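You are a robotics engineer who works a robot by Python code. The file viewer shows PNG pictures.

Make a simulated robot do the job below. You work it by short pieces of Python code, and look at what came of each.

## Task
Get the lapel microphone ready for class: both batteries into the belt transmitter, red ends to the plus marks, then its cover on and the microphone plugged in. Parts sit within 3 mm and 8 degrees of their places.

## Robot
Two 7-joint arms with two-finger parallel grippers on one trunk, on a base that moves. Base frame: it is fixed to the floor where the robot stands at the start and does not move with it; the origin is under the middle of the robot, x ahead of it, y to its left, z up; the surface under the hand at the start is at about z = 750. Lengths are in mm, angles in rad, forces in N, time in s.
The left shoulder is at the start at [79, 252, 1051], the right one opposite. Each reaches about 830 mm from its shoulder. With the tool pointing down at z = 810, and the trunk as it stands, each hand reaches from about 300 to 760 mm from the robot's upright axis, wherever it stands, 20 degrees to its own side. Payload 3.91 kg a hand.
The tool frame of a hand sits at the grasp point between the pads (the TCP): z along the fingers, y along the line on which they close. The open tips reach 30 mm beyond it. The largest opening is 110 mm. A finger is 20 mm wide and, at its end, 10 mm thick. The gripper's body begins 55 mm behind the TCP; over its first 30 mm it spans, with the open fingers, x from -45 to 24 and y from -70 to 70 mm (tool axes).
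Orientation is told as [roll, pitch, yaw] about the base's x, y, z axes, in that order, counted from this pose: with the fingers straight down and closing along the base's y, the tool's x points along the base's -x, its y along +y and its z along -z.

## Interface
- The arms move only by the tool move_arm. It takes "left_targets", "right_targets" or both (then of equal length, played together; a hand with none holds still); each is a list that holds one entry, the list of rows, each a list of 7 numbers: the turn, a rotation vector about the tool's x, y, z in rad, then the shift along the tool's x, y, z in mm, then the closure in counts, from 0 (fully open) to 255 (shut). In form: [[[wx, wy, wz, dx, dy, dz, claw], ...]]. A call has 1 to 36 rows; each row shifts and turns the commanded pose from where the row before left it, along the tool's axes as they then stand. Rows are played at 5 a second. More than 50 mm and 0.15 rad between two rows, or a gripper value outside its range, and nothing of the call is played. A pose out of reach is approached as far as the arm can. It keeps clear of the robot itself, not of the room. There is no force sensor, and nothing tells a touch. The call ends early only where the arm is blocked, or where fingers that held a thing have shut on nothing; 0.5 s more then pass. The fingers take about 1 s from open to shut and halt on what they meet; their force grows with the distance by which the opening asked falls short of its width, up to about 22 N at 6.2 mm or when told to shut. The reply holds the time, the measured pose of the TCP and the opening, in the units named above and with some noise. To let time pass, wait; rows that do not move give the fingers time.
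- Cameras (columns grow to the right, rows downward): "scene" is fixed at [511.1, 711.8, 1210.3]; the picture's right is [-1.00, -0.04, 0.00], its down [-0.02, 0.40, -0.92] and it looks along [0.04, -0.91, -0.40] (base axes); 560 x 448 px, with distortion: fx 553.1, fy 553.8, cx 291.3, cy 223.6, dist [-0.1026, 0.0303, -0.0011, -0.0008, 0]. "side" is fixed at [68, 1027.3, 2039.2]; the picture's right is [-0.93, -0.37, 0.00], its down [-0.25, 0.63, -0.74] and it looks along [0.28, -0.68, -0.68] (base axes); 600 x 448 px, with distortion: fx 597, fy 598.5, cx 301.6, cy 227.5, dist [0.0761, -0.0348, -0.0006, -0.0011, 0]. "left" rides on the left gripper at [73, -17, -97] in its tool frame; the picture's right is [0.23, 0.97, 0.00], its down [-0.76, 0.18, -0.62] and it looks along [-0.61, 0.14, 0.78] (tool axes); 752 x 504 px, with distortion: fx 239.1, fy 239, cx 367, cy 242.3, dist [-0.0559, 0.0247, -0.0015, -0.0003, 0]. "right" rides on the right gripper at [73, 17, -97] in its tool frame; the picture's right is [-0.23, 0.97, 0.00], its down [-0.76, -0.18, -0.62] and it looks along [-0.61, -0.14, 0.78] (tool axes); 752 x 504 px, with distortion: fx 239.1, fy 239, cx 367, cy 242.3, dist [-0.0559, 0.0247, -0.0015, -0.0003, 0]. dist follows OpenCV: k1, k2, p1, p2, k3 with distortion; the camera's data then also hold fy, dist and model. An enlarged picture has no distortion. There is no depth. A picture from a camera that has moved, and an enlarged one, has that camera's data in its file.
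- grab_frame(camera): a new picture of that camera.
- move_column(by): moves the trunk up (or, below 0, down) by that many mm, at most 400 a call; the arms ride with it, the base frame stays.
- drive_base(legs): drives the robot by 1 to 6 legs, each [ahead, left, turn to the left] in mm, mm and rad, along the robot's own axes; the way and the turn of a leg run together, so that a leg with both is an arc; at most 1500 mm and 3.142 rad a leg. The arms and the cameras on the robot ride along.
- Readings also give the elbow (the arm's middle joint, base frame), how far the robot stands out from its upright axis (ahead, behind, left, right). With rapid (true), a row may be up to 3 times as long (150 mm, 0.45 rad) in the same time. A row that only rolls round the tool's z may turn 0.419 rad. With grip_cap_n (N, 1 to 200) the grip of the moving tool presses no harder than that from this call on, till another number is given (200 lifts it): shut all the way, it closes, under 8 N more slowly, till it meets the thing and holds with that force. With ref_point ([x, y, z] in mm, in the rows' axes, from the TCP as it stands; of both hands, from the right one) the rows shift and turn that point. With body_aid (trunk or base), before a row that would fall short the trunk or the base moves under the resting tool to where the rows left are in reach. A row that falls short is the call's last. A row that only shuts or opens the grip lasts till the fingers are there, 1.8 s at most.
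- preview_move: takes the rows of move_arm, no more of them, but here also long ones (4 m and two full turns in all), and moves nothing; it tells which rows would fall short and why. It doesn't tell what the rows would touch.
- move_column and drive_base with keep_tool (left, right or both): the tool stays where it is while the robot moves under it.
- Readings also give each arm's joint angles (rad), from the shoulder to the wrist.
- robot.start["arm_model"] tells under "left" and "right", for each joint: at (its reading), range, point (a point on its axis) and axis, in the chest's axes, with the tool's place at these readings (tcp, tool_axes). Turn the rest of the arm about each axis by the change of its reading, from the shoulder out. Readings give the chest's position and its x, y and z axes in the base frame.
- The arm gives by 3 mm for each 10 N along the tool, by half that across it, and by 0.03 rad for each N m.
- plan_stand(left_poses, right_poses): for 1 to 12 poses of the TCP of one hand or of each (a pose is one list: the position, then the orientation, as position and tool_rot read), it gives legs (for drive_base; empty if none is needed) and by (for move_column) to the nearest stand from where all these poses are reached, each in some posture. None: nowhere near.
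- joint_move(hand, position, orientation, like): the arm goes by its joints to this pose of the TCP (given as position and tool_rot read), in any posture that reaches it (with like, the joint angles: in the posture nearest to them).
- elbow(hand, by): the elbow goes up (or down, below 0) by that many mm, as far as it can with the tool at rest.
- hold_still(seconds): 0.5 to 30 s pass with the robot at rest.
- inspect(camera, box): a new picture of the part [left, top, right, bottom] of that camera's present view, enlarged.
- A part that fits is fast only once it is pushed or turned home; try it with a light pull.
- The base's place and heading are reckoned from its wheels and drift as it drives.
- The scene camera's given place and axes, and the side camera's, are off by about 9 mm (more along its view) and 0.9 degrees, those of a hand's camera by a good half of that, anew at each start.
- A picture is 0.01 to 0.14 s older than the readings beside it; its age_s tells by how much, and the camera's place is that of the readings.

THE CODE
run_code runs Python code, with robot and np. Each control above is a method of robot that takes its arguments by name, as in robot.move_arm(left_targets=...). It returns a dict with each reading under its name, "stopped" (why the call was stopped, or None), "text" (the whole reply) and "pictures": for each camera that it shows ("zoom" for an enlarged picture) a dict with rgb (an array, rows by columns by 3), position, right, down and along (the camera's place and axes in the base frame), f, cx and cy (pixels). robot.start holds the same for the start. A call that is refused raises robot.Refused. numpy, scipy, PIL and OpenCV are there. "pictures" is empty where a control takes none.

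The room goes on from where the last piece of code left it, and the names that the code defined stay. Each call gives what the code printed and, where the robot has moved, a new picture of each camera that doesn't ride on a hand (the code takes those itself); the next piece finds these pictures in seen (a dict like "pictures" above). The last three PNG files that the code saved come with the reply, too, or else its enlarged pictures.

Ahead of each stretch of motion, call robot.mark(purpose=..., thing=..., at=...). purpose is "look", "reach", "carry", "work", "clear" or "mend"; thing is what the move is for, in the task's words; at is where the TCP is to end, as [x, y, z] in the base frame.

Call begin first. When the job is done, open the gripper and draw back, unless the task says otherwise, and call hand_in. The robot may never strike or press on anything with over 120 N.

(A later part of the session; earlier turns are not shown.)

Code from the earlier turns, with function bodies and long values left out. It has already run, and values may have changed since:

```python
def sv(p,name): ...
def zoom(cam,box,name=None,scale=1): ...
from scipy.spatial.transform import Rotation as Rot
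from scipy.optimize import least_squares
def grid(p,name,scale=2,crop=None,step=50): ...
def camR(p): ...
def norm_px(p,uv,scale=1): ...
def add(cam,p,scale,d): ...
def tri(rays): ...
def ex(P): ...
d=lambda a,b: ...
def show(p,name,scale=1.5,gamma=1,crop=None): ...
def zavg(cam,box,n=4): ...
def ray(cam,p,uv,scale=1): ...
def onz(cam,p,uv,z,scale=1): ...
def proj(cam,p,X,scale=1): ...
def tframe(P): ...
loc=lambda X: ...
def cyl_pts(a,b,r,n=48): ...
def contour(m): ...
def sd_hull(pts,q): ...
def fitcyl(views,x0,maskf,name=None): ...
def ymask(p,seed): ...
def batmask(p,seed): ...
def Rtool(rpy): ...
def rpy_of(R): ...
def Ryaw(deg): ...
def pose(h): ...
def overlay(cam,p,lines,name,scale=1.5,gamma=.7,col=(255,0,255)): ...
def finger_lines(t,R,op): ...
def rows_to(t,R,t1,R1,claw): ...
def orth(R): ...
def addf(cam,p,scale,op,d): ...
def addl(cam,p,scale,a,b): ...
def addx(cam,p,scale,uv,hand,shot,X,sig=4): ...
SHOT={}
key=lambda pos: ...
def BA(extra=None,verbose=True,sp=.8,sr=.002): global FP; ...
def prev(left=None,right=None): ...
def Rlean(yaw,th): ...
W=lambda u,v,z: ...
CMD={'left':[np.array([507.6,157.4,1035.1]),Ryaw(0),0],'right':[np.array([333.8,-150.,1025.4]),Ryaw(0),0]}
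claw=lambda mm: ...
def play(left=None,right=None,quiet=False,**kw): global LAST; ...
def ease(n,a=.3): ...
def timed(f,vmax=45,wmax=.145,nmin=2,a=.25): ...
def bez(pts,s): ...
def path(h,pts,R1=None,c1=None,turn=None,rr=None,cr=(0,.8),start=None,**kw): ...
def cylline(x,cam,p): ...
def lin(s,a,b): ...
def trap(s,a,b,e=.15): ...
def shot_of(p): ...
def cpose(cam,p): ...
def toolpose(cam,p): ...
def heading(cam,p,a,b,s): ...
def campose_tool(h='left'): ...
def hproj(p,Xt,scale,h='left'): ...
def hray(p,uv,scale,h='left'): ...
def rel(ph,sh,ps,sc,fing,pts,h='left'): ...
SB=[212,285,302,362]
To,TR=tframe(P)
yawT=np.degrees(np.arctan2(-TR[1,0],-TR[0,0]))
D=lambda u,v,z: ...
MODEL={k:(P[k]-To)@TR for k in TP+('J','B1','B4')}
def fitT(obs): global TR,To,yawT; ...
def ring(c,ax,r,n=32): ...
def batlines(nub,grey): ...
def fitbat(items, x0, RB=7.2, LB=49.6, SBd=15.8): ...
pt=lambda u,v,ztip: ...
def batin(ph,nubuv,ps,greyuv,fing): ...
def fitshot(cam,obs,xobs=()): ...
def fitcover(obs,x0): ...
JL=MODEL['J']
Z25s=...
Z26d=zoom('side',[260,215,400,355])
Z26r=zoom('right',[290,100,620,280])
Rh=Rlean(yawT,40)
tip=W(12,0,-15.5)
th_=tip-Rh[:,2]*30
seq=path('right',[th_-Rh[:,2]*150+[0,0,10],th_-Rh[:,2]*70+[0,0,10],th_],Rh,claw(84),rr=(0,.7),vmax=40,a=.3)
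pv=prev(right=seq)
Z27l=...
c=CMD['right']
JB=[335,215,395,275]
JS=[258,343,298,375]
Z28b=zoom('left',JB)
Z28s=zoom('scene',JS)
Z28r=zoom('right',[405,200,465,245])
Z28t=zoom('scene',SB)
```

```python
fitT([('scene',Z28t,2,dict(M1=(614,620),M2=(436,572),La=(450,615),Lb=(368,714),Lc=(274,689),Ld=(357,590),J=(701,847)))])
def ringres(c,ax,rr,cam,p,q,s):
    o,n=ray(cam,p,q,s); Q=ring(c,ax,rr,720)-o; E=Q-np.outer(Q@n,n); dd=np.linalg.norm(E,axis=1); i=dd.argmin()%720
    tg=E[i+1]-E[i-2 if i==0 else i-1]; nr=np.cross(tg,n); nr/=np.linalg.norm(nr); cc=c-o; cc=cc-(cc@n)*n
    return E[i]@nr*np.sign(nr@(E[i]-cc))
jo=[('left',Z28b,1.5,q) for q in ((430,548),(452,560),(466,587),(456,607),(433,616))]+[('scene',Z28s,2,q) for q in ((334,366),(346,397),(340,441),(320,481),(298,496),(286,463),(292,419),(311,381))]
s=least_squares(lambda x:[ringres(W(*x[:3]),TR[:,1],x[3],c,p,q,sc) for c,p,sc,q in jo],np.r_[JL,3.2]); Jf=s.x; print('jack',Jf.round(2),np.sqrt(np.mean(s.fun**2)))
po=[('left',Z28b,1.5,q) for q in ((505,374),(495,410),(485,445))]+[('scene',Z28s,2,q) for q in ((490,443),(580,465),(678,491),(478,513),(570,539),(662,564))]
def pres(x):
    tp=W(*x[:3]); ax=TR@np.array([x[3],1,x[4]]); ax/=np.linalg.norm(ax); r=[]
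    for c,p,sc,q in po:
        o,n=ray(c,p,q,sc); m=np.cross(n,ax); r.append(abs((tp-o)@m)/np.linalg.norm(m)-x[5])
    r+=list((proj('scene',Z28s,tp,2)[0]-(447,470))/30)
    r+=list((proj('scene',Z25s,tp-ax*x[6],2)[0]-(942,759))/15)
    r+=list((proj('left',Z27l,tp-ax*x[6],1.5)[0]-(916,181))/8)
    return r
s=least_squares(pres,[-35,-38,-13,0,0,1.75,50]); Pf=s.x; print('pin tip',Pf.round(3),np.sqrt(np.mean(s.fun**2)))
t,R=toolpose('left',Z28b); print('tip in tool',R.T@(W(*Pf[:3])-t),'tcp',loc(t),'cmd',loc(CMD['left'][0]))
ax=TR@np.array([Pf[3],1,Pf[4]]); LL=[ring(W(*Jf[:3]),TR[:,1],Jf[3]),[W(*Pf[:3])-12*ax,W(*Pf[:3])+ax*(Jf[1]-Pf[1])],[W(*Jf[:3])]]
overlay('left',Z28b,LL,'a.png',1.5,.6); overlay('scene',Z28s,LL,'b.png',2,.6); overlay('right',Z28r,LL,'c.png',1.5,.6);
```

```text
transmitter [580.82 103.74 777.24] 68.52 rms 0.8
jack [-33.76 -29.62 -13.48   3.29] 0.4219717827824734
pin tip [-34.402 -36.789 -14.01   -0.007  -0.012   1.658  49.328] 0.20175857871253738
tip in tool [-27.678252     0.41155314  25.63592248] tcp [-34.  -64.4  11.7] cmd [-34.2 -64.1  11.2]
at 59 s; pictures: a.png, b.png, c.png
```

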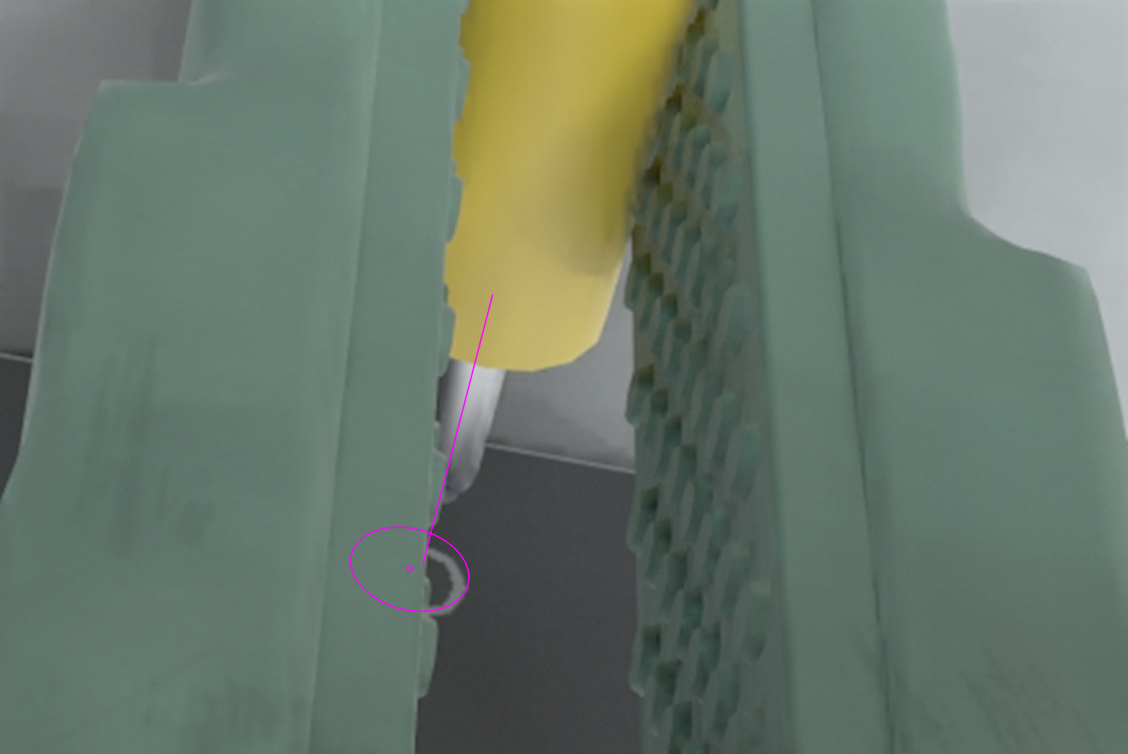

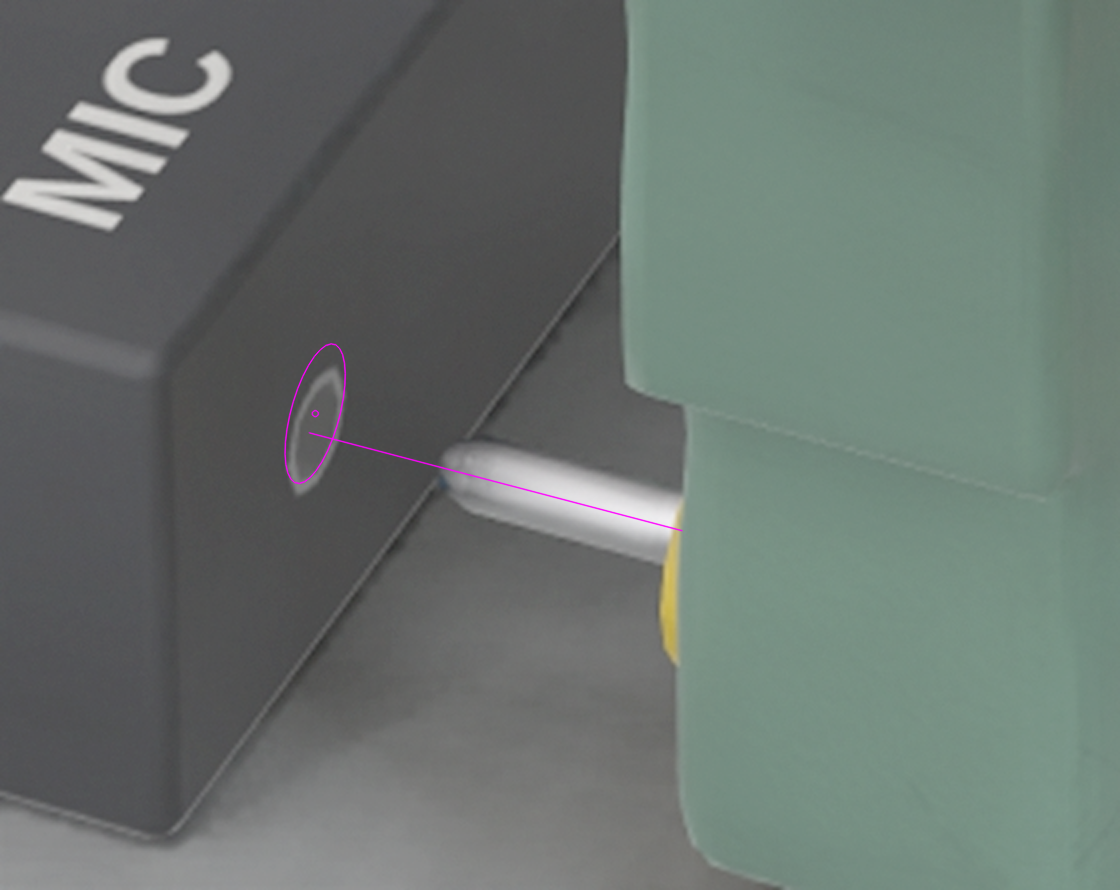

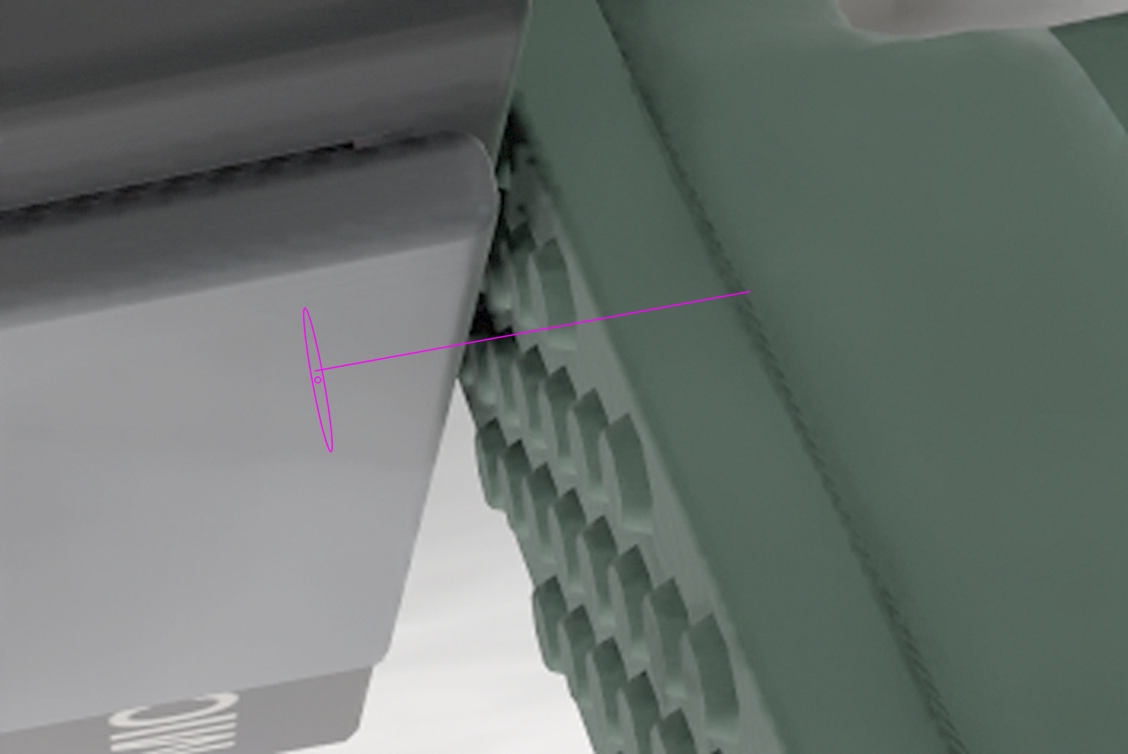

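```python
def plane_r(c,cam,p,q,s):
    o,n=ray(cam,p,q,s); X=o+n*((c-o)@TR[:,1])/(n@TR[:,1]); return np.linalg.norm(X-c)
k28=key(Z28b['position'])
def allres(x):
    SHOT[k28]=np.r_[x[:3],0,0,0]; J=x[3:7]; Pn=x[7:]
    r=[(plane_r(W(*J[:3]),c,p,q,sc)-J[3])/.1 for c,p,sc,q in jo]+[v/.1 for v in pres(Pn)]
    t,R=toolpose('left',Z28b)
    return np.r_[r,x[:3]/1,(J[:3]-JL)/.3,(R.T@(W(*Pn[:3])-t)-[-27.7,0,24.3])/[.5,.3,.5]]
s=least_squares(allres,np.r_[0,0,0,JL,3,Pf]); allres(s.x); Jf=s.x[3:7]; Pf=s.x[7:]
print(s.x[:3].round(2),'jack',Jf.round(2),'pin',Pf.round(3),s.cost)
ax=TR@np.array([Pf[3],1,Pf[4]]); LL=[ring(W(*Jf[:3]),TR[:,1],Jf[3]),[W(*Pf[:3])-12*ax,W(*Pf[:3])+ax*(Jf[1]-Pf[1])],[W(*Jf[:3])]]
overlay('left',Z28b,LL,'a.png',1.5,.6); overlay('scene',Z28s,LL,'b.png',2,.6);
```

```text
[-0.48  1.73 -0.31] jack [-35.06 -30.31 -13.34   3.24] pin [-35.632 -37.42  -12.924  -0.005  -0.009   1.657  49.692] 19.400349776061585
at 59 s; pictures: a.png, b.png
```

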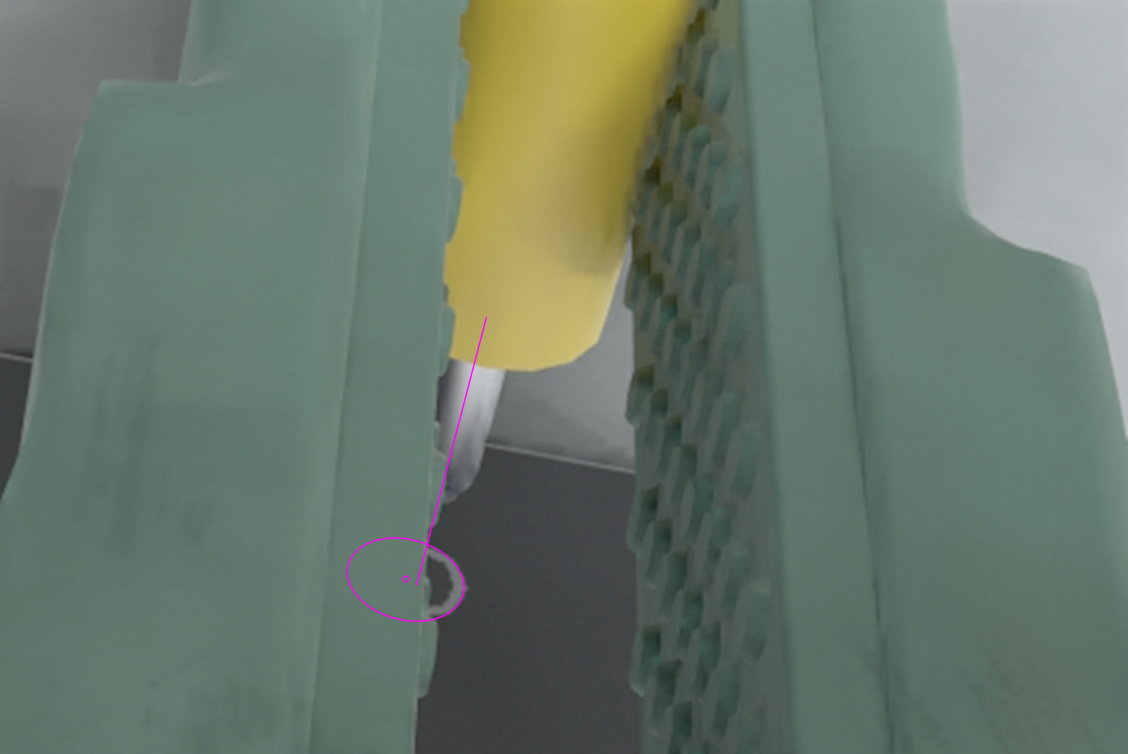

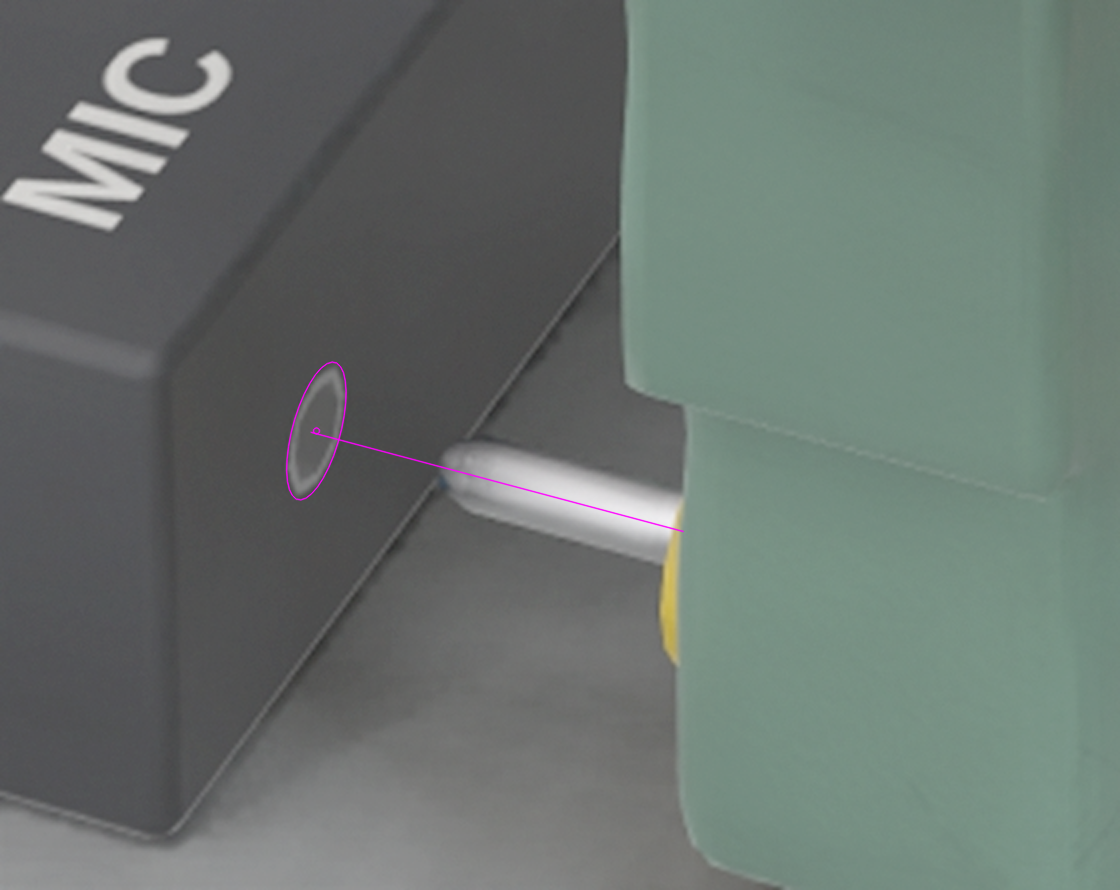

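```python
cj=CMD['left'][0]+D(.5,0,-.3); Rj=CMD['left'][1]
robot.mark(purpose='work',thing='microphone plug',at=[float(v) for v in cj+D(0,21,0)])
r=play(left=[(cj+D(0,v,0),Rj,255) for v in (1.5,4,6.5,9,11,12)],quiet=True)
Z29b=zoom('left',JB); Z29s=zoom('scene',JS)
show(Z29b,'a.png',1.5,.6); overlay('scene',Z29s,LL[:1],'b.png',2,.6); print(loc(pose('right')[0]))
```

```text
left cmd [544.7 154.2 788.2] err [-0.6  0.1  0.2] rot err [0.0011 0.0028 0.0066] open 10.8 stopped None t 60.6
[31.2  1.1  7.2]
at 61 s; pictures: scene, side, a.png, b.png
```

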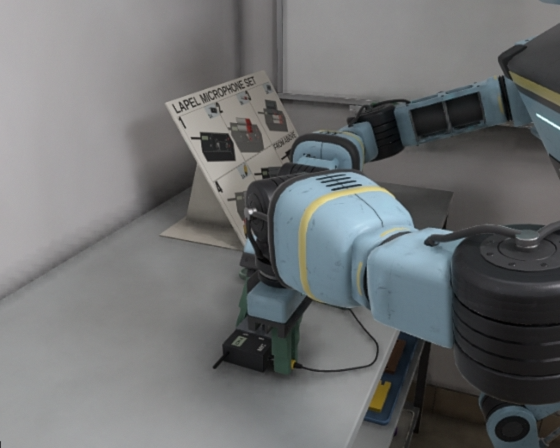

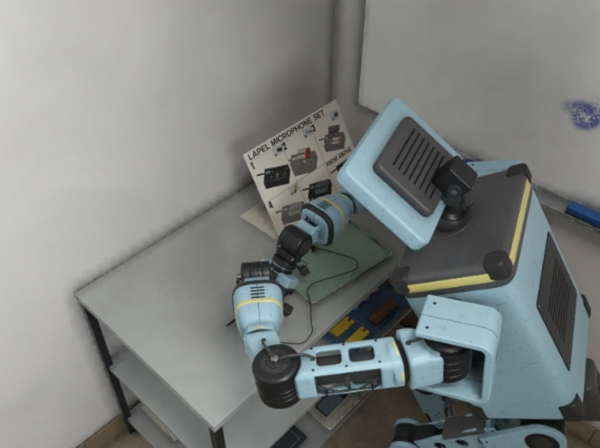

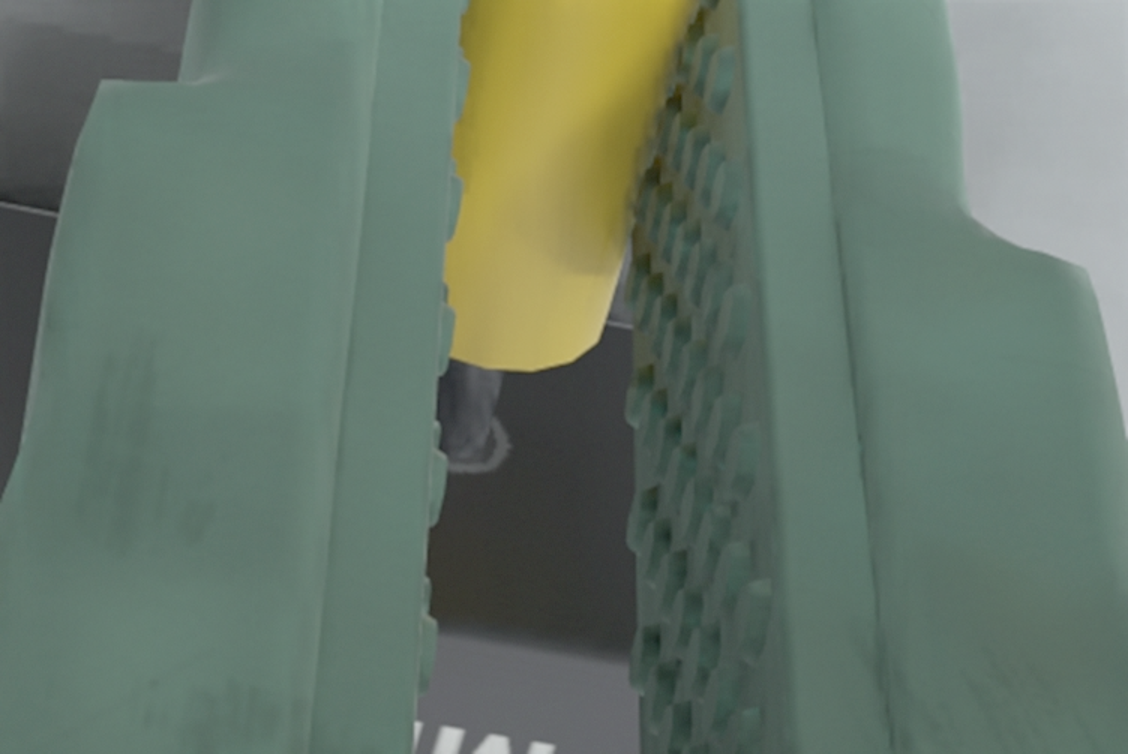

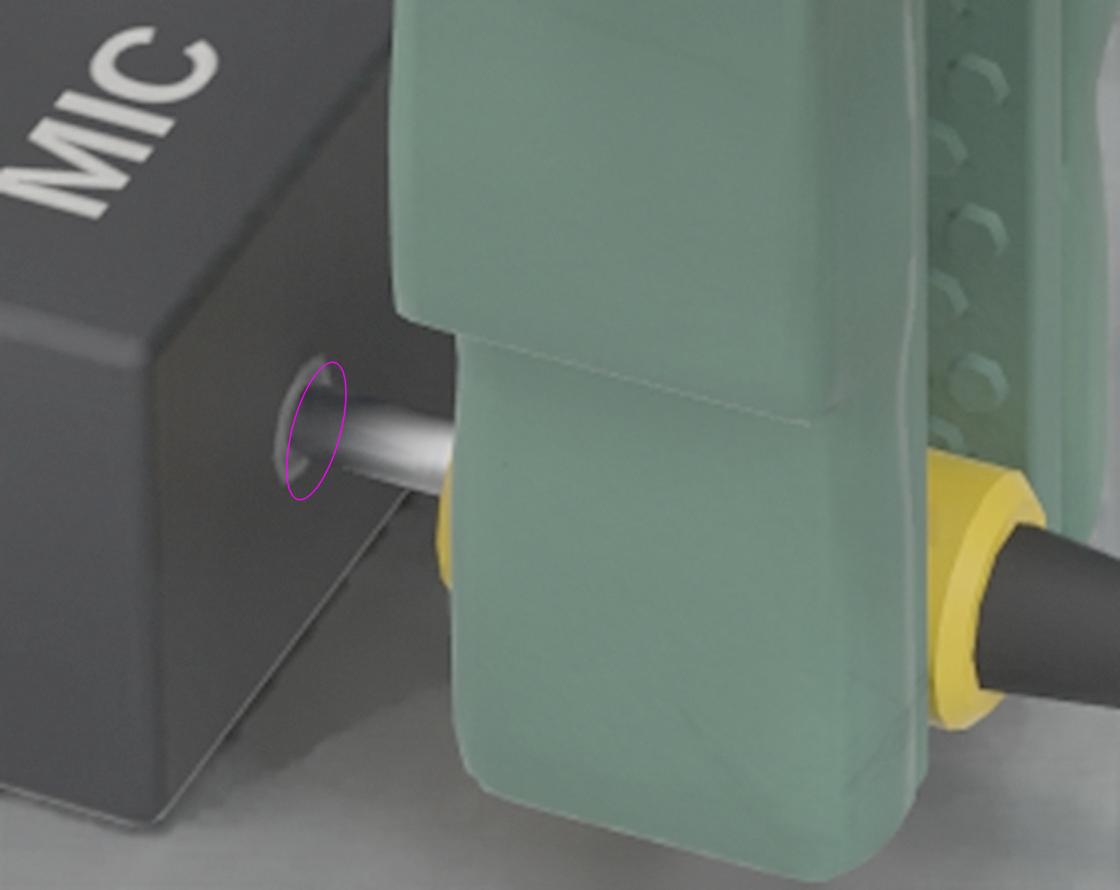

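```python
r=play(left=[(cj+D(0,v,0),Rj,255) for v in (13.5,16,18.5,21,23,25,26)],quiet=True)
JS2=[250,340,295,376]
Z30b=zoom('left',JB); Z30s=zoom('scene',JS2)
show(Z30b,'a.png',1.5,.6); overlay('scene',Z30s,LL[:1],'b.png',2,.6); print(loc(pose('right')[0]),r['right_opening'],r['right_tool_rot'])
```

```text
left cmd [557.7 149.1 788.2] err [-2.7  0.6 -0.5] rot err [0.0009 0.0104 0.0006] open 10.8 stopped None t 62.4
[31.3  4.4  6.7] 59.7 [-0.013, -0.697, 1.176]
at 62 s; pictures: scene, side, a.png, b.png
```

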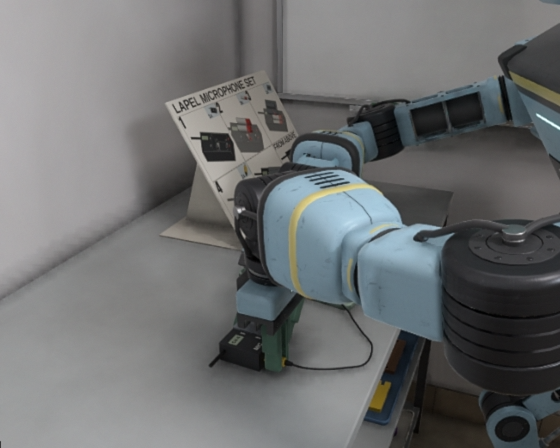

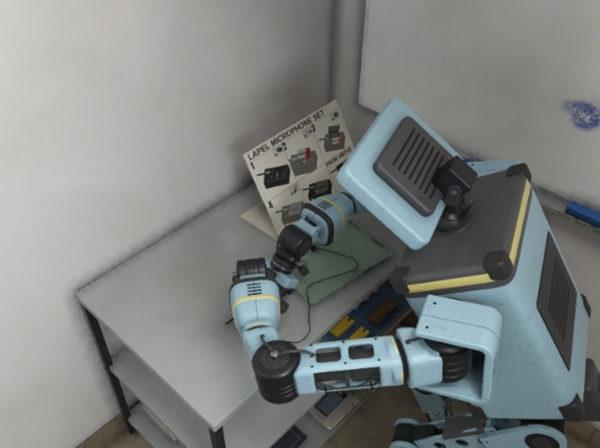

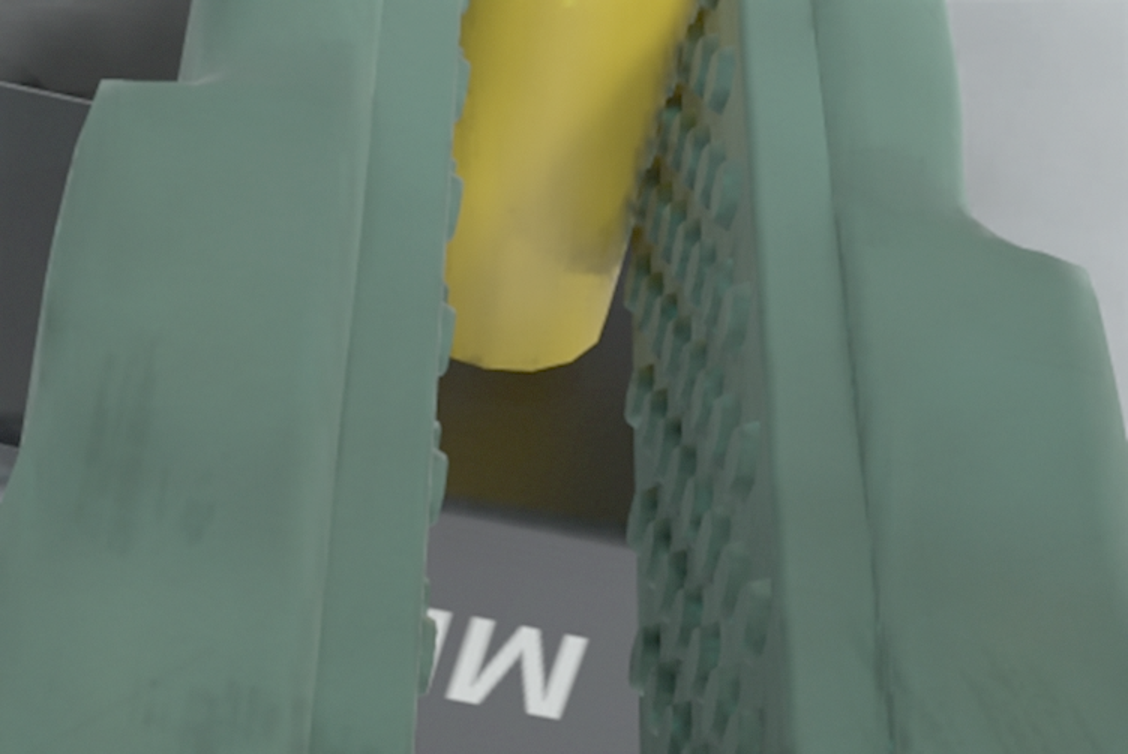

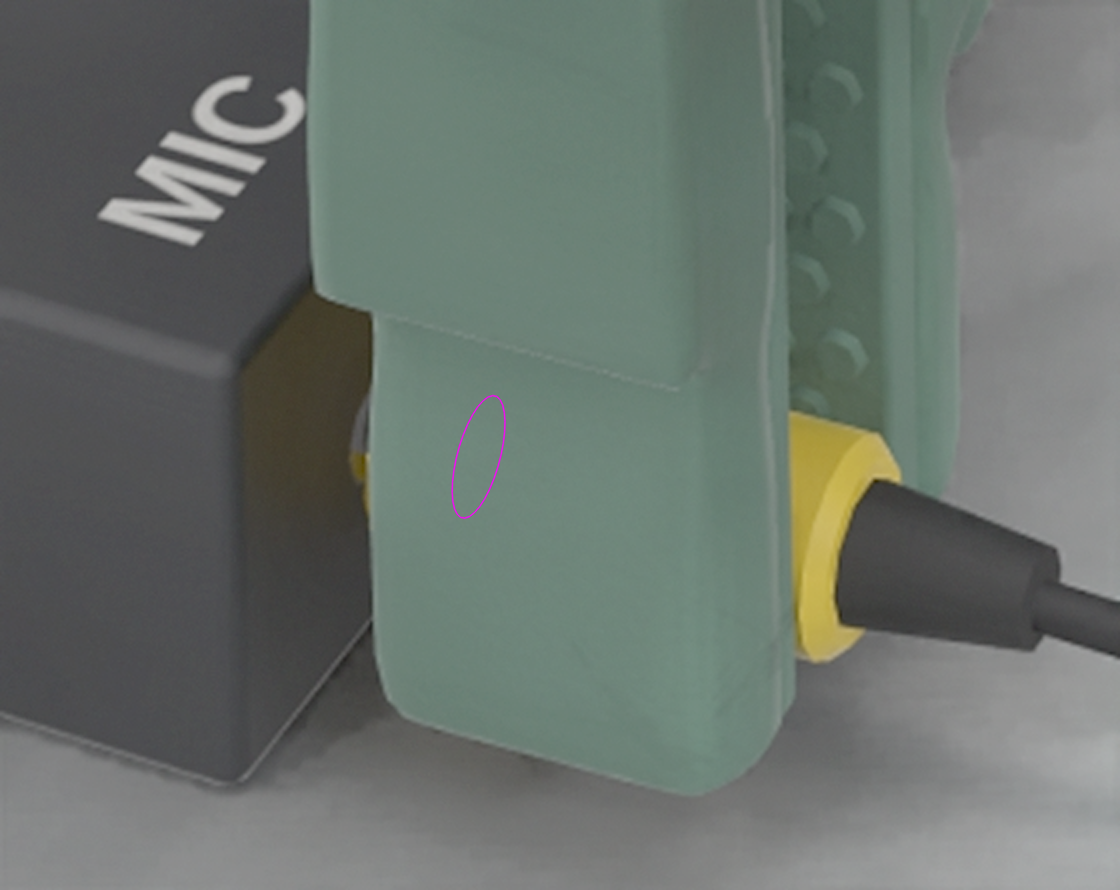

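```python
cr0,Rr0,_=CMD['right']
Rz=lambda a: Rot.from_rotvec([0,0,a]).as_matrix()
ks=(.3,.65,.9,1)
r=play(left=[(cj+D(0,26+2.5*k,0),Rj,255) for k in ks],right=[(cr0+D(0,-2*k,0),Rz(.012*k)@Rr0,255) for k in ks],quiet=True)
Z31b=zoom('left',JB); Z31s=zoom('scene',JS2)
show(Z31b,'a.png',1.5,.6); overlay('scene',Z31s,LL[:1],'b.png',2,.6); print(loc(pose('right')[0]),r['right_opening'],r['right_tool_rot'])
```

```text
left cmd [560.  148.1 788.2] err [-3.2  1.8 -1.4] rot err [0.0028 0.0097 0.0006] open 10.8 stopped None t 63.2
right cmd [567.6  75.1 784.7] err [ 3.6 -2.2  0.4] rot err [-0.0035 -0.0085 -0.0289] open 59.7 stopped None t 63.2
[32.2  2.3  7.9] 59.7 [-0.012, -0.698, 1.184]
at 63 s; pictures: scene, side, a.png, b.png
```

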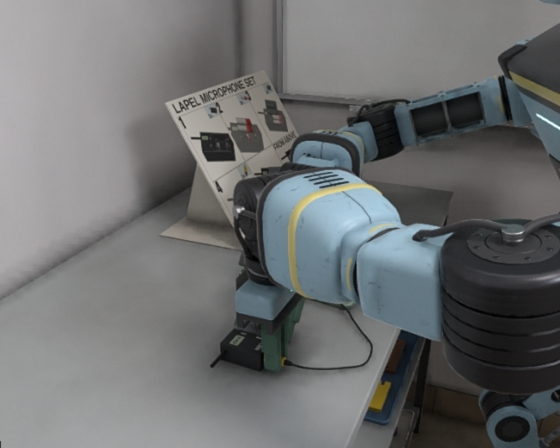

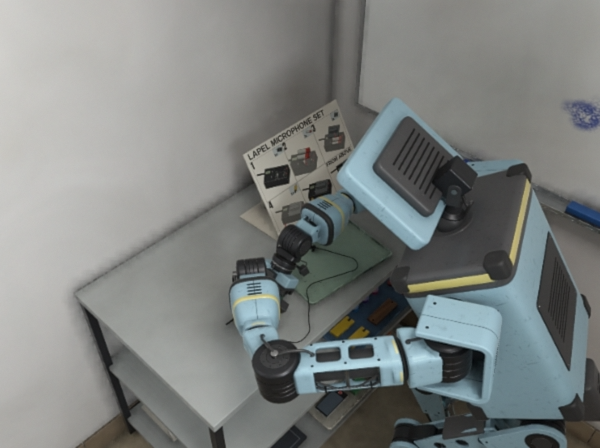

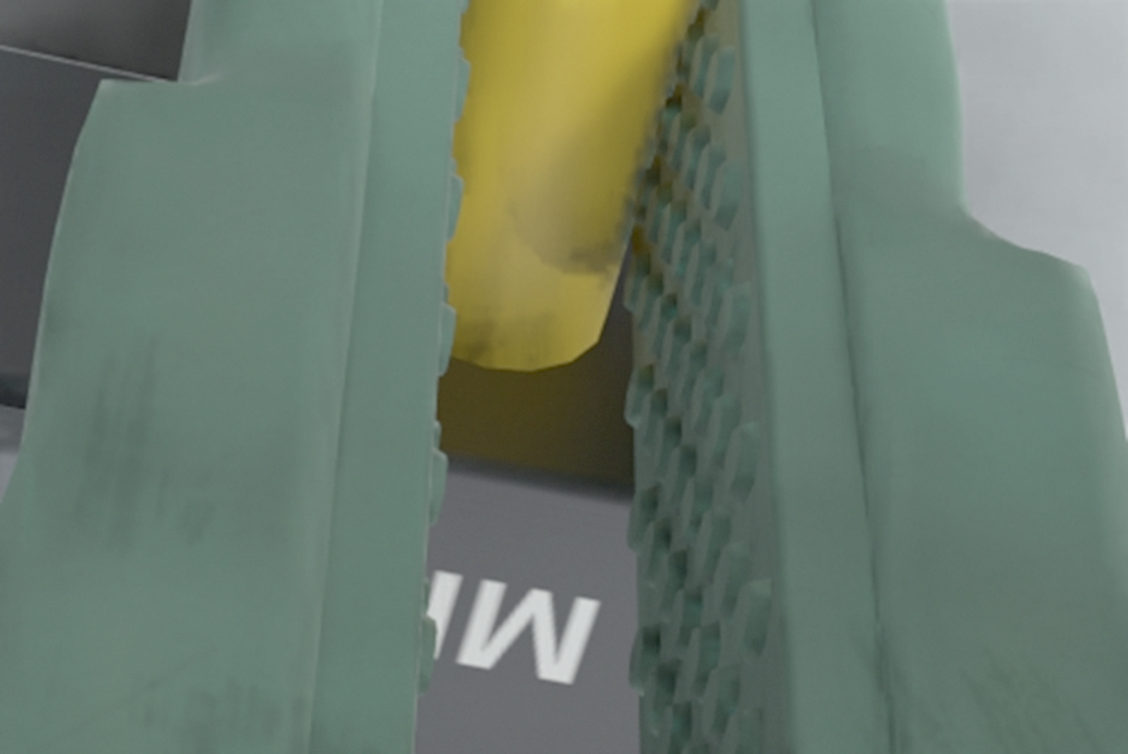

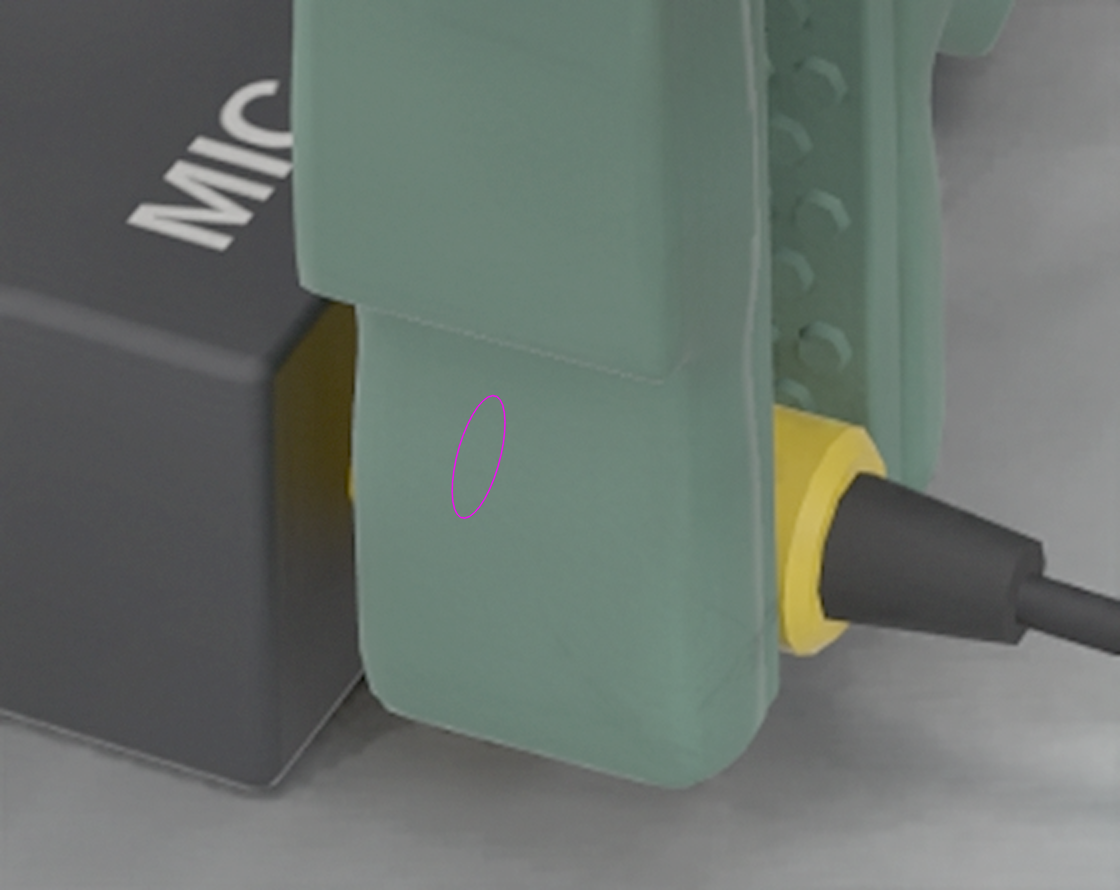

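```python
r=play(left=[(cj+D(0,v,0),Rj,255) for v in (26,22,18.5,16.5,15.5)],quiet=True)
Z32b=zoom('left',JB); Z32s=zoom('scene',JS2)
show(Z32b,'a.png',1.5,.6); overlay('scene',Z32s,LL[:1],'b.png',2,.6); print(loc(pose('right')[0]),r['right_opening'],r['right_tool_rot'])
```

```text
left cmd [547.9 152.9 788.2] err [0.7 0.  0. ] rot err [0.0013 0.0006 0.0036] open 10.8 stopped None t 64.5
[30.6 -1.8  6.9] 59.7 [-0.004, -0.696, 1.21]
at 65 s; pictures: scene, side, a.png, b.png
```

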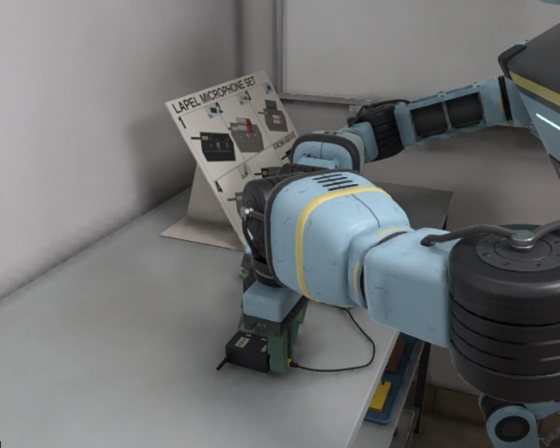

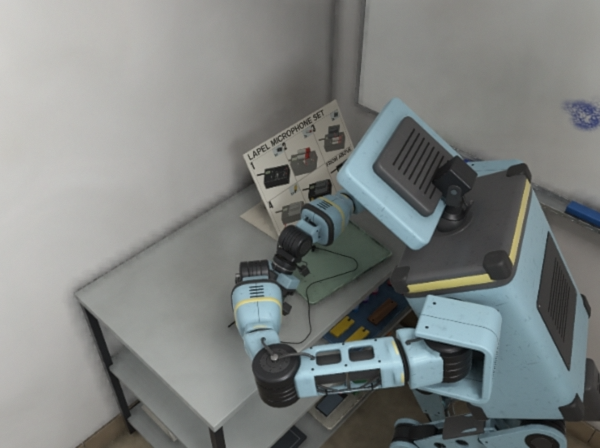

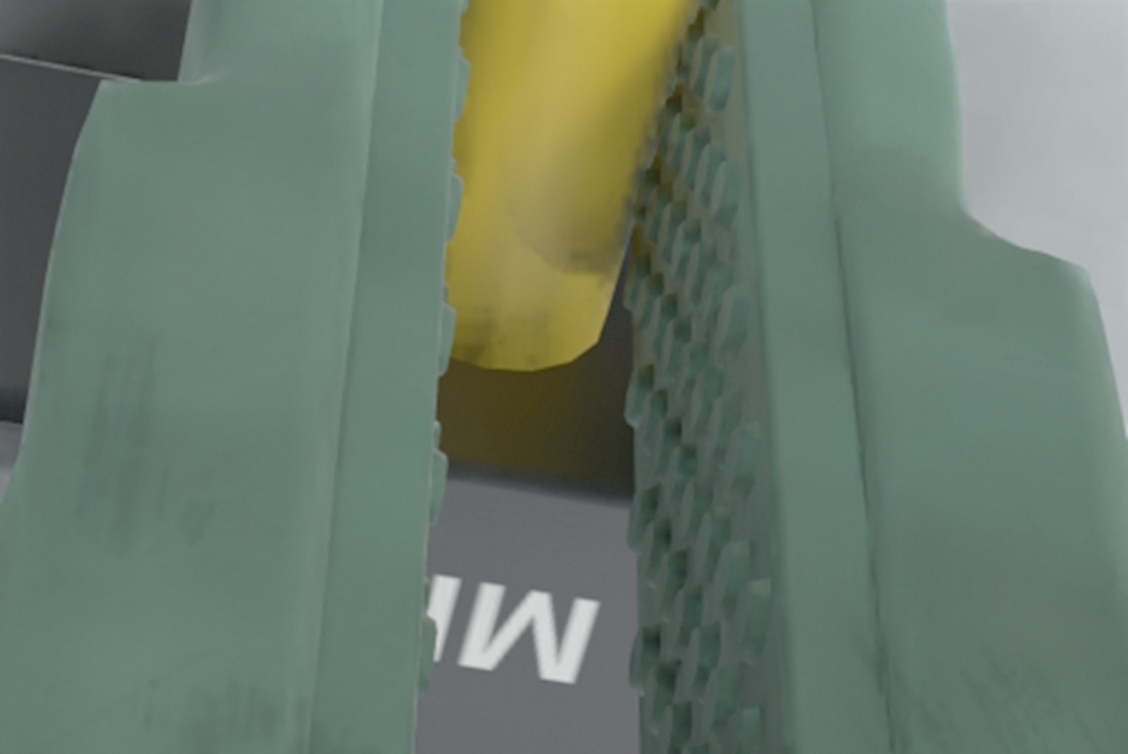

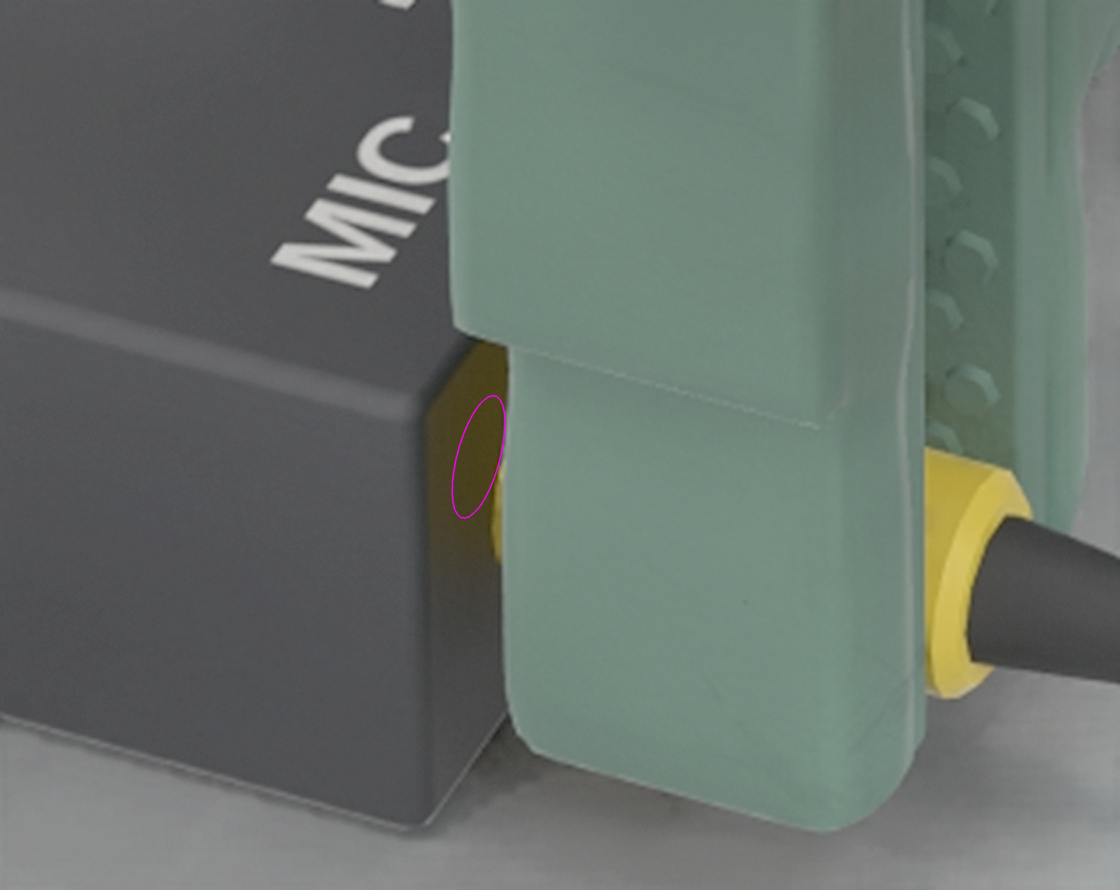

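```python
cl0=cj+D(0,17.3,0); cr1,Rr1,_=CMD['right']
le=cl0+D(-45,-15,120); re=cr1-Rr1[:,2]*110+[0,0,25]
robot.mark(purpose='clear',thing='microphone plug and belt transmitter',at=[float(v) for v in le])
r=play(left=[(cl0,Rj,255),(cl0,Rj,claw(27))],right=[(cr1,Rr1,255),(cr1,Rr1,claw(84))],quiet=True)
assert r['left_opening']>22 and r['right_opening']>76
sl=path('left',[cl0+[0,0,60],le],c1=claw(60),cr=(.4,.95),nmin=8,a=.35); sr=path('right',[cr1-Rr1[:,2]*55+[0,0,8],re],nmin=8,a=.35); print(len(sl),len(sr),prev(left=sl),prev(right=sr))
r=play(left=sl,right=sr,quiet=True)
Z33s=zoom('scene',[208,298,305,378]); Z33d=zoom('side',[215,205,400,360]); Z33r=robot.grab_frame(camera='right')['pictures']['right']; L33=robot.grab_frame(camera='left')['pictures']['left']
q=proj('left',L33,W(-5,-15,-10))[0]; Z33l=zoom('left',[int(q[0]-85),int(q[1]-62),int(q[0]+85),int(q[1]+62)])
show(Z33s,'a.png',2,.6); show(Z33l,'b.png',1.5,.6); show(Z33d,'c.png',2,.7)
```

```text
left cmd [549.6 152.2 788.2] err [-1.3  0.6 -0.1] rot err [-0.0006  0.0013  0.0036] open 26.4 stopped None t 65.2
right cmd [567.6  75.1 784.7] err [ 1.5  0.8 -1.6] rot err [-0.0021 -0.0025  0.0022] open 83.7 stopped None t 65.2
8 8 every row is in reach every row is in reach
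left cmd [552.1 199.6 908.2] err [-0.3  1.  -0.1] rot err [-0.005   0.0009  0.0026] open 60.5 stopped None t 67.2
right cmd [542.4   9.1 894. ] err [-2.  -1.5  0. ] rot err [-0.0021 -0.0025  0.0022] open 83.7 stopped None t 67.2
at 67 s; pictures: scene, side, a.png, b.png, c.png
```

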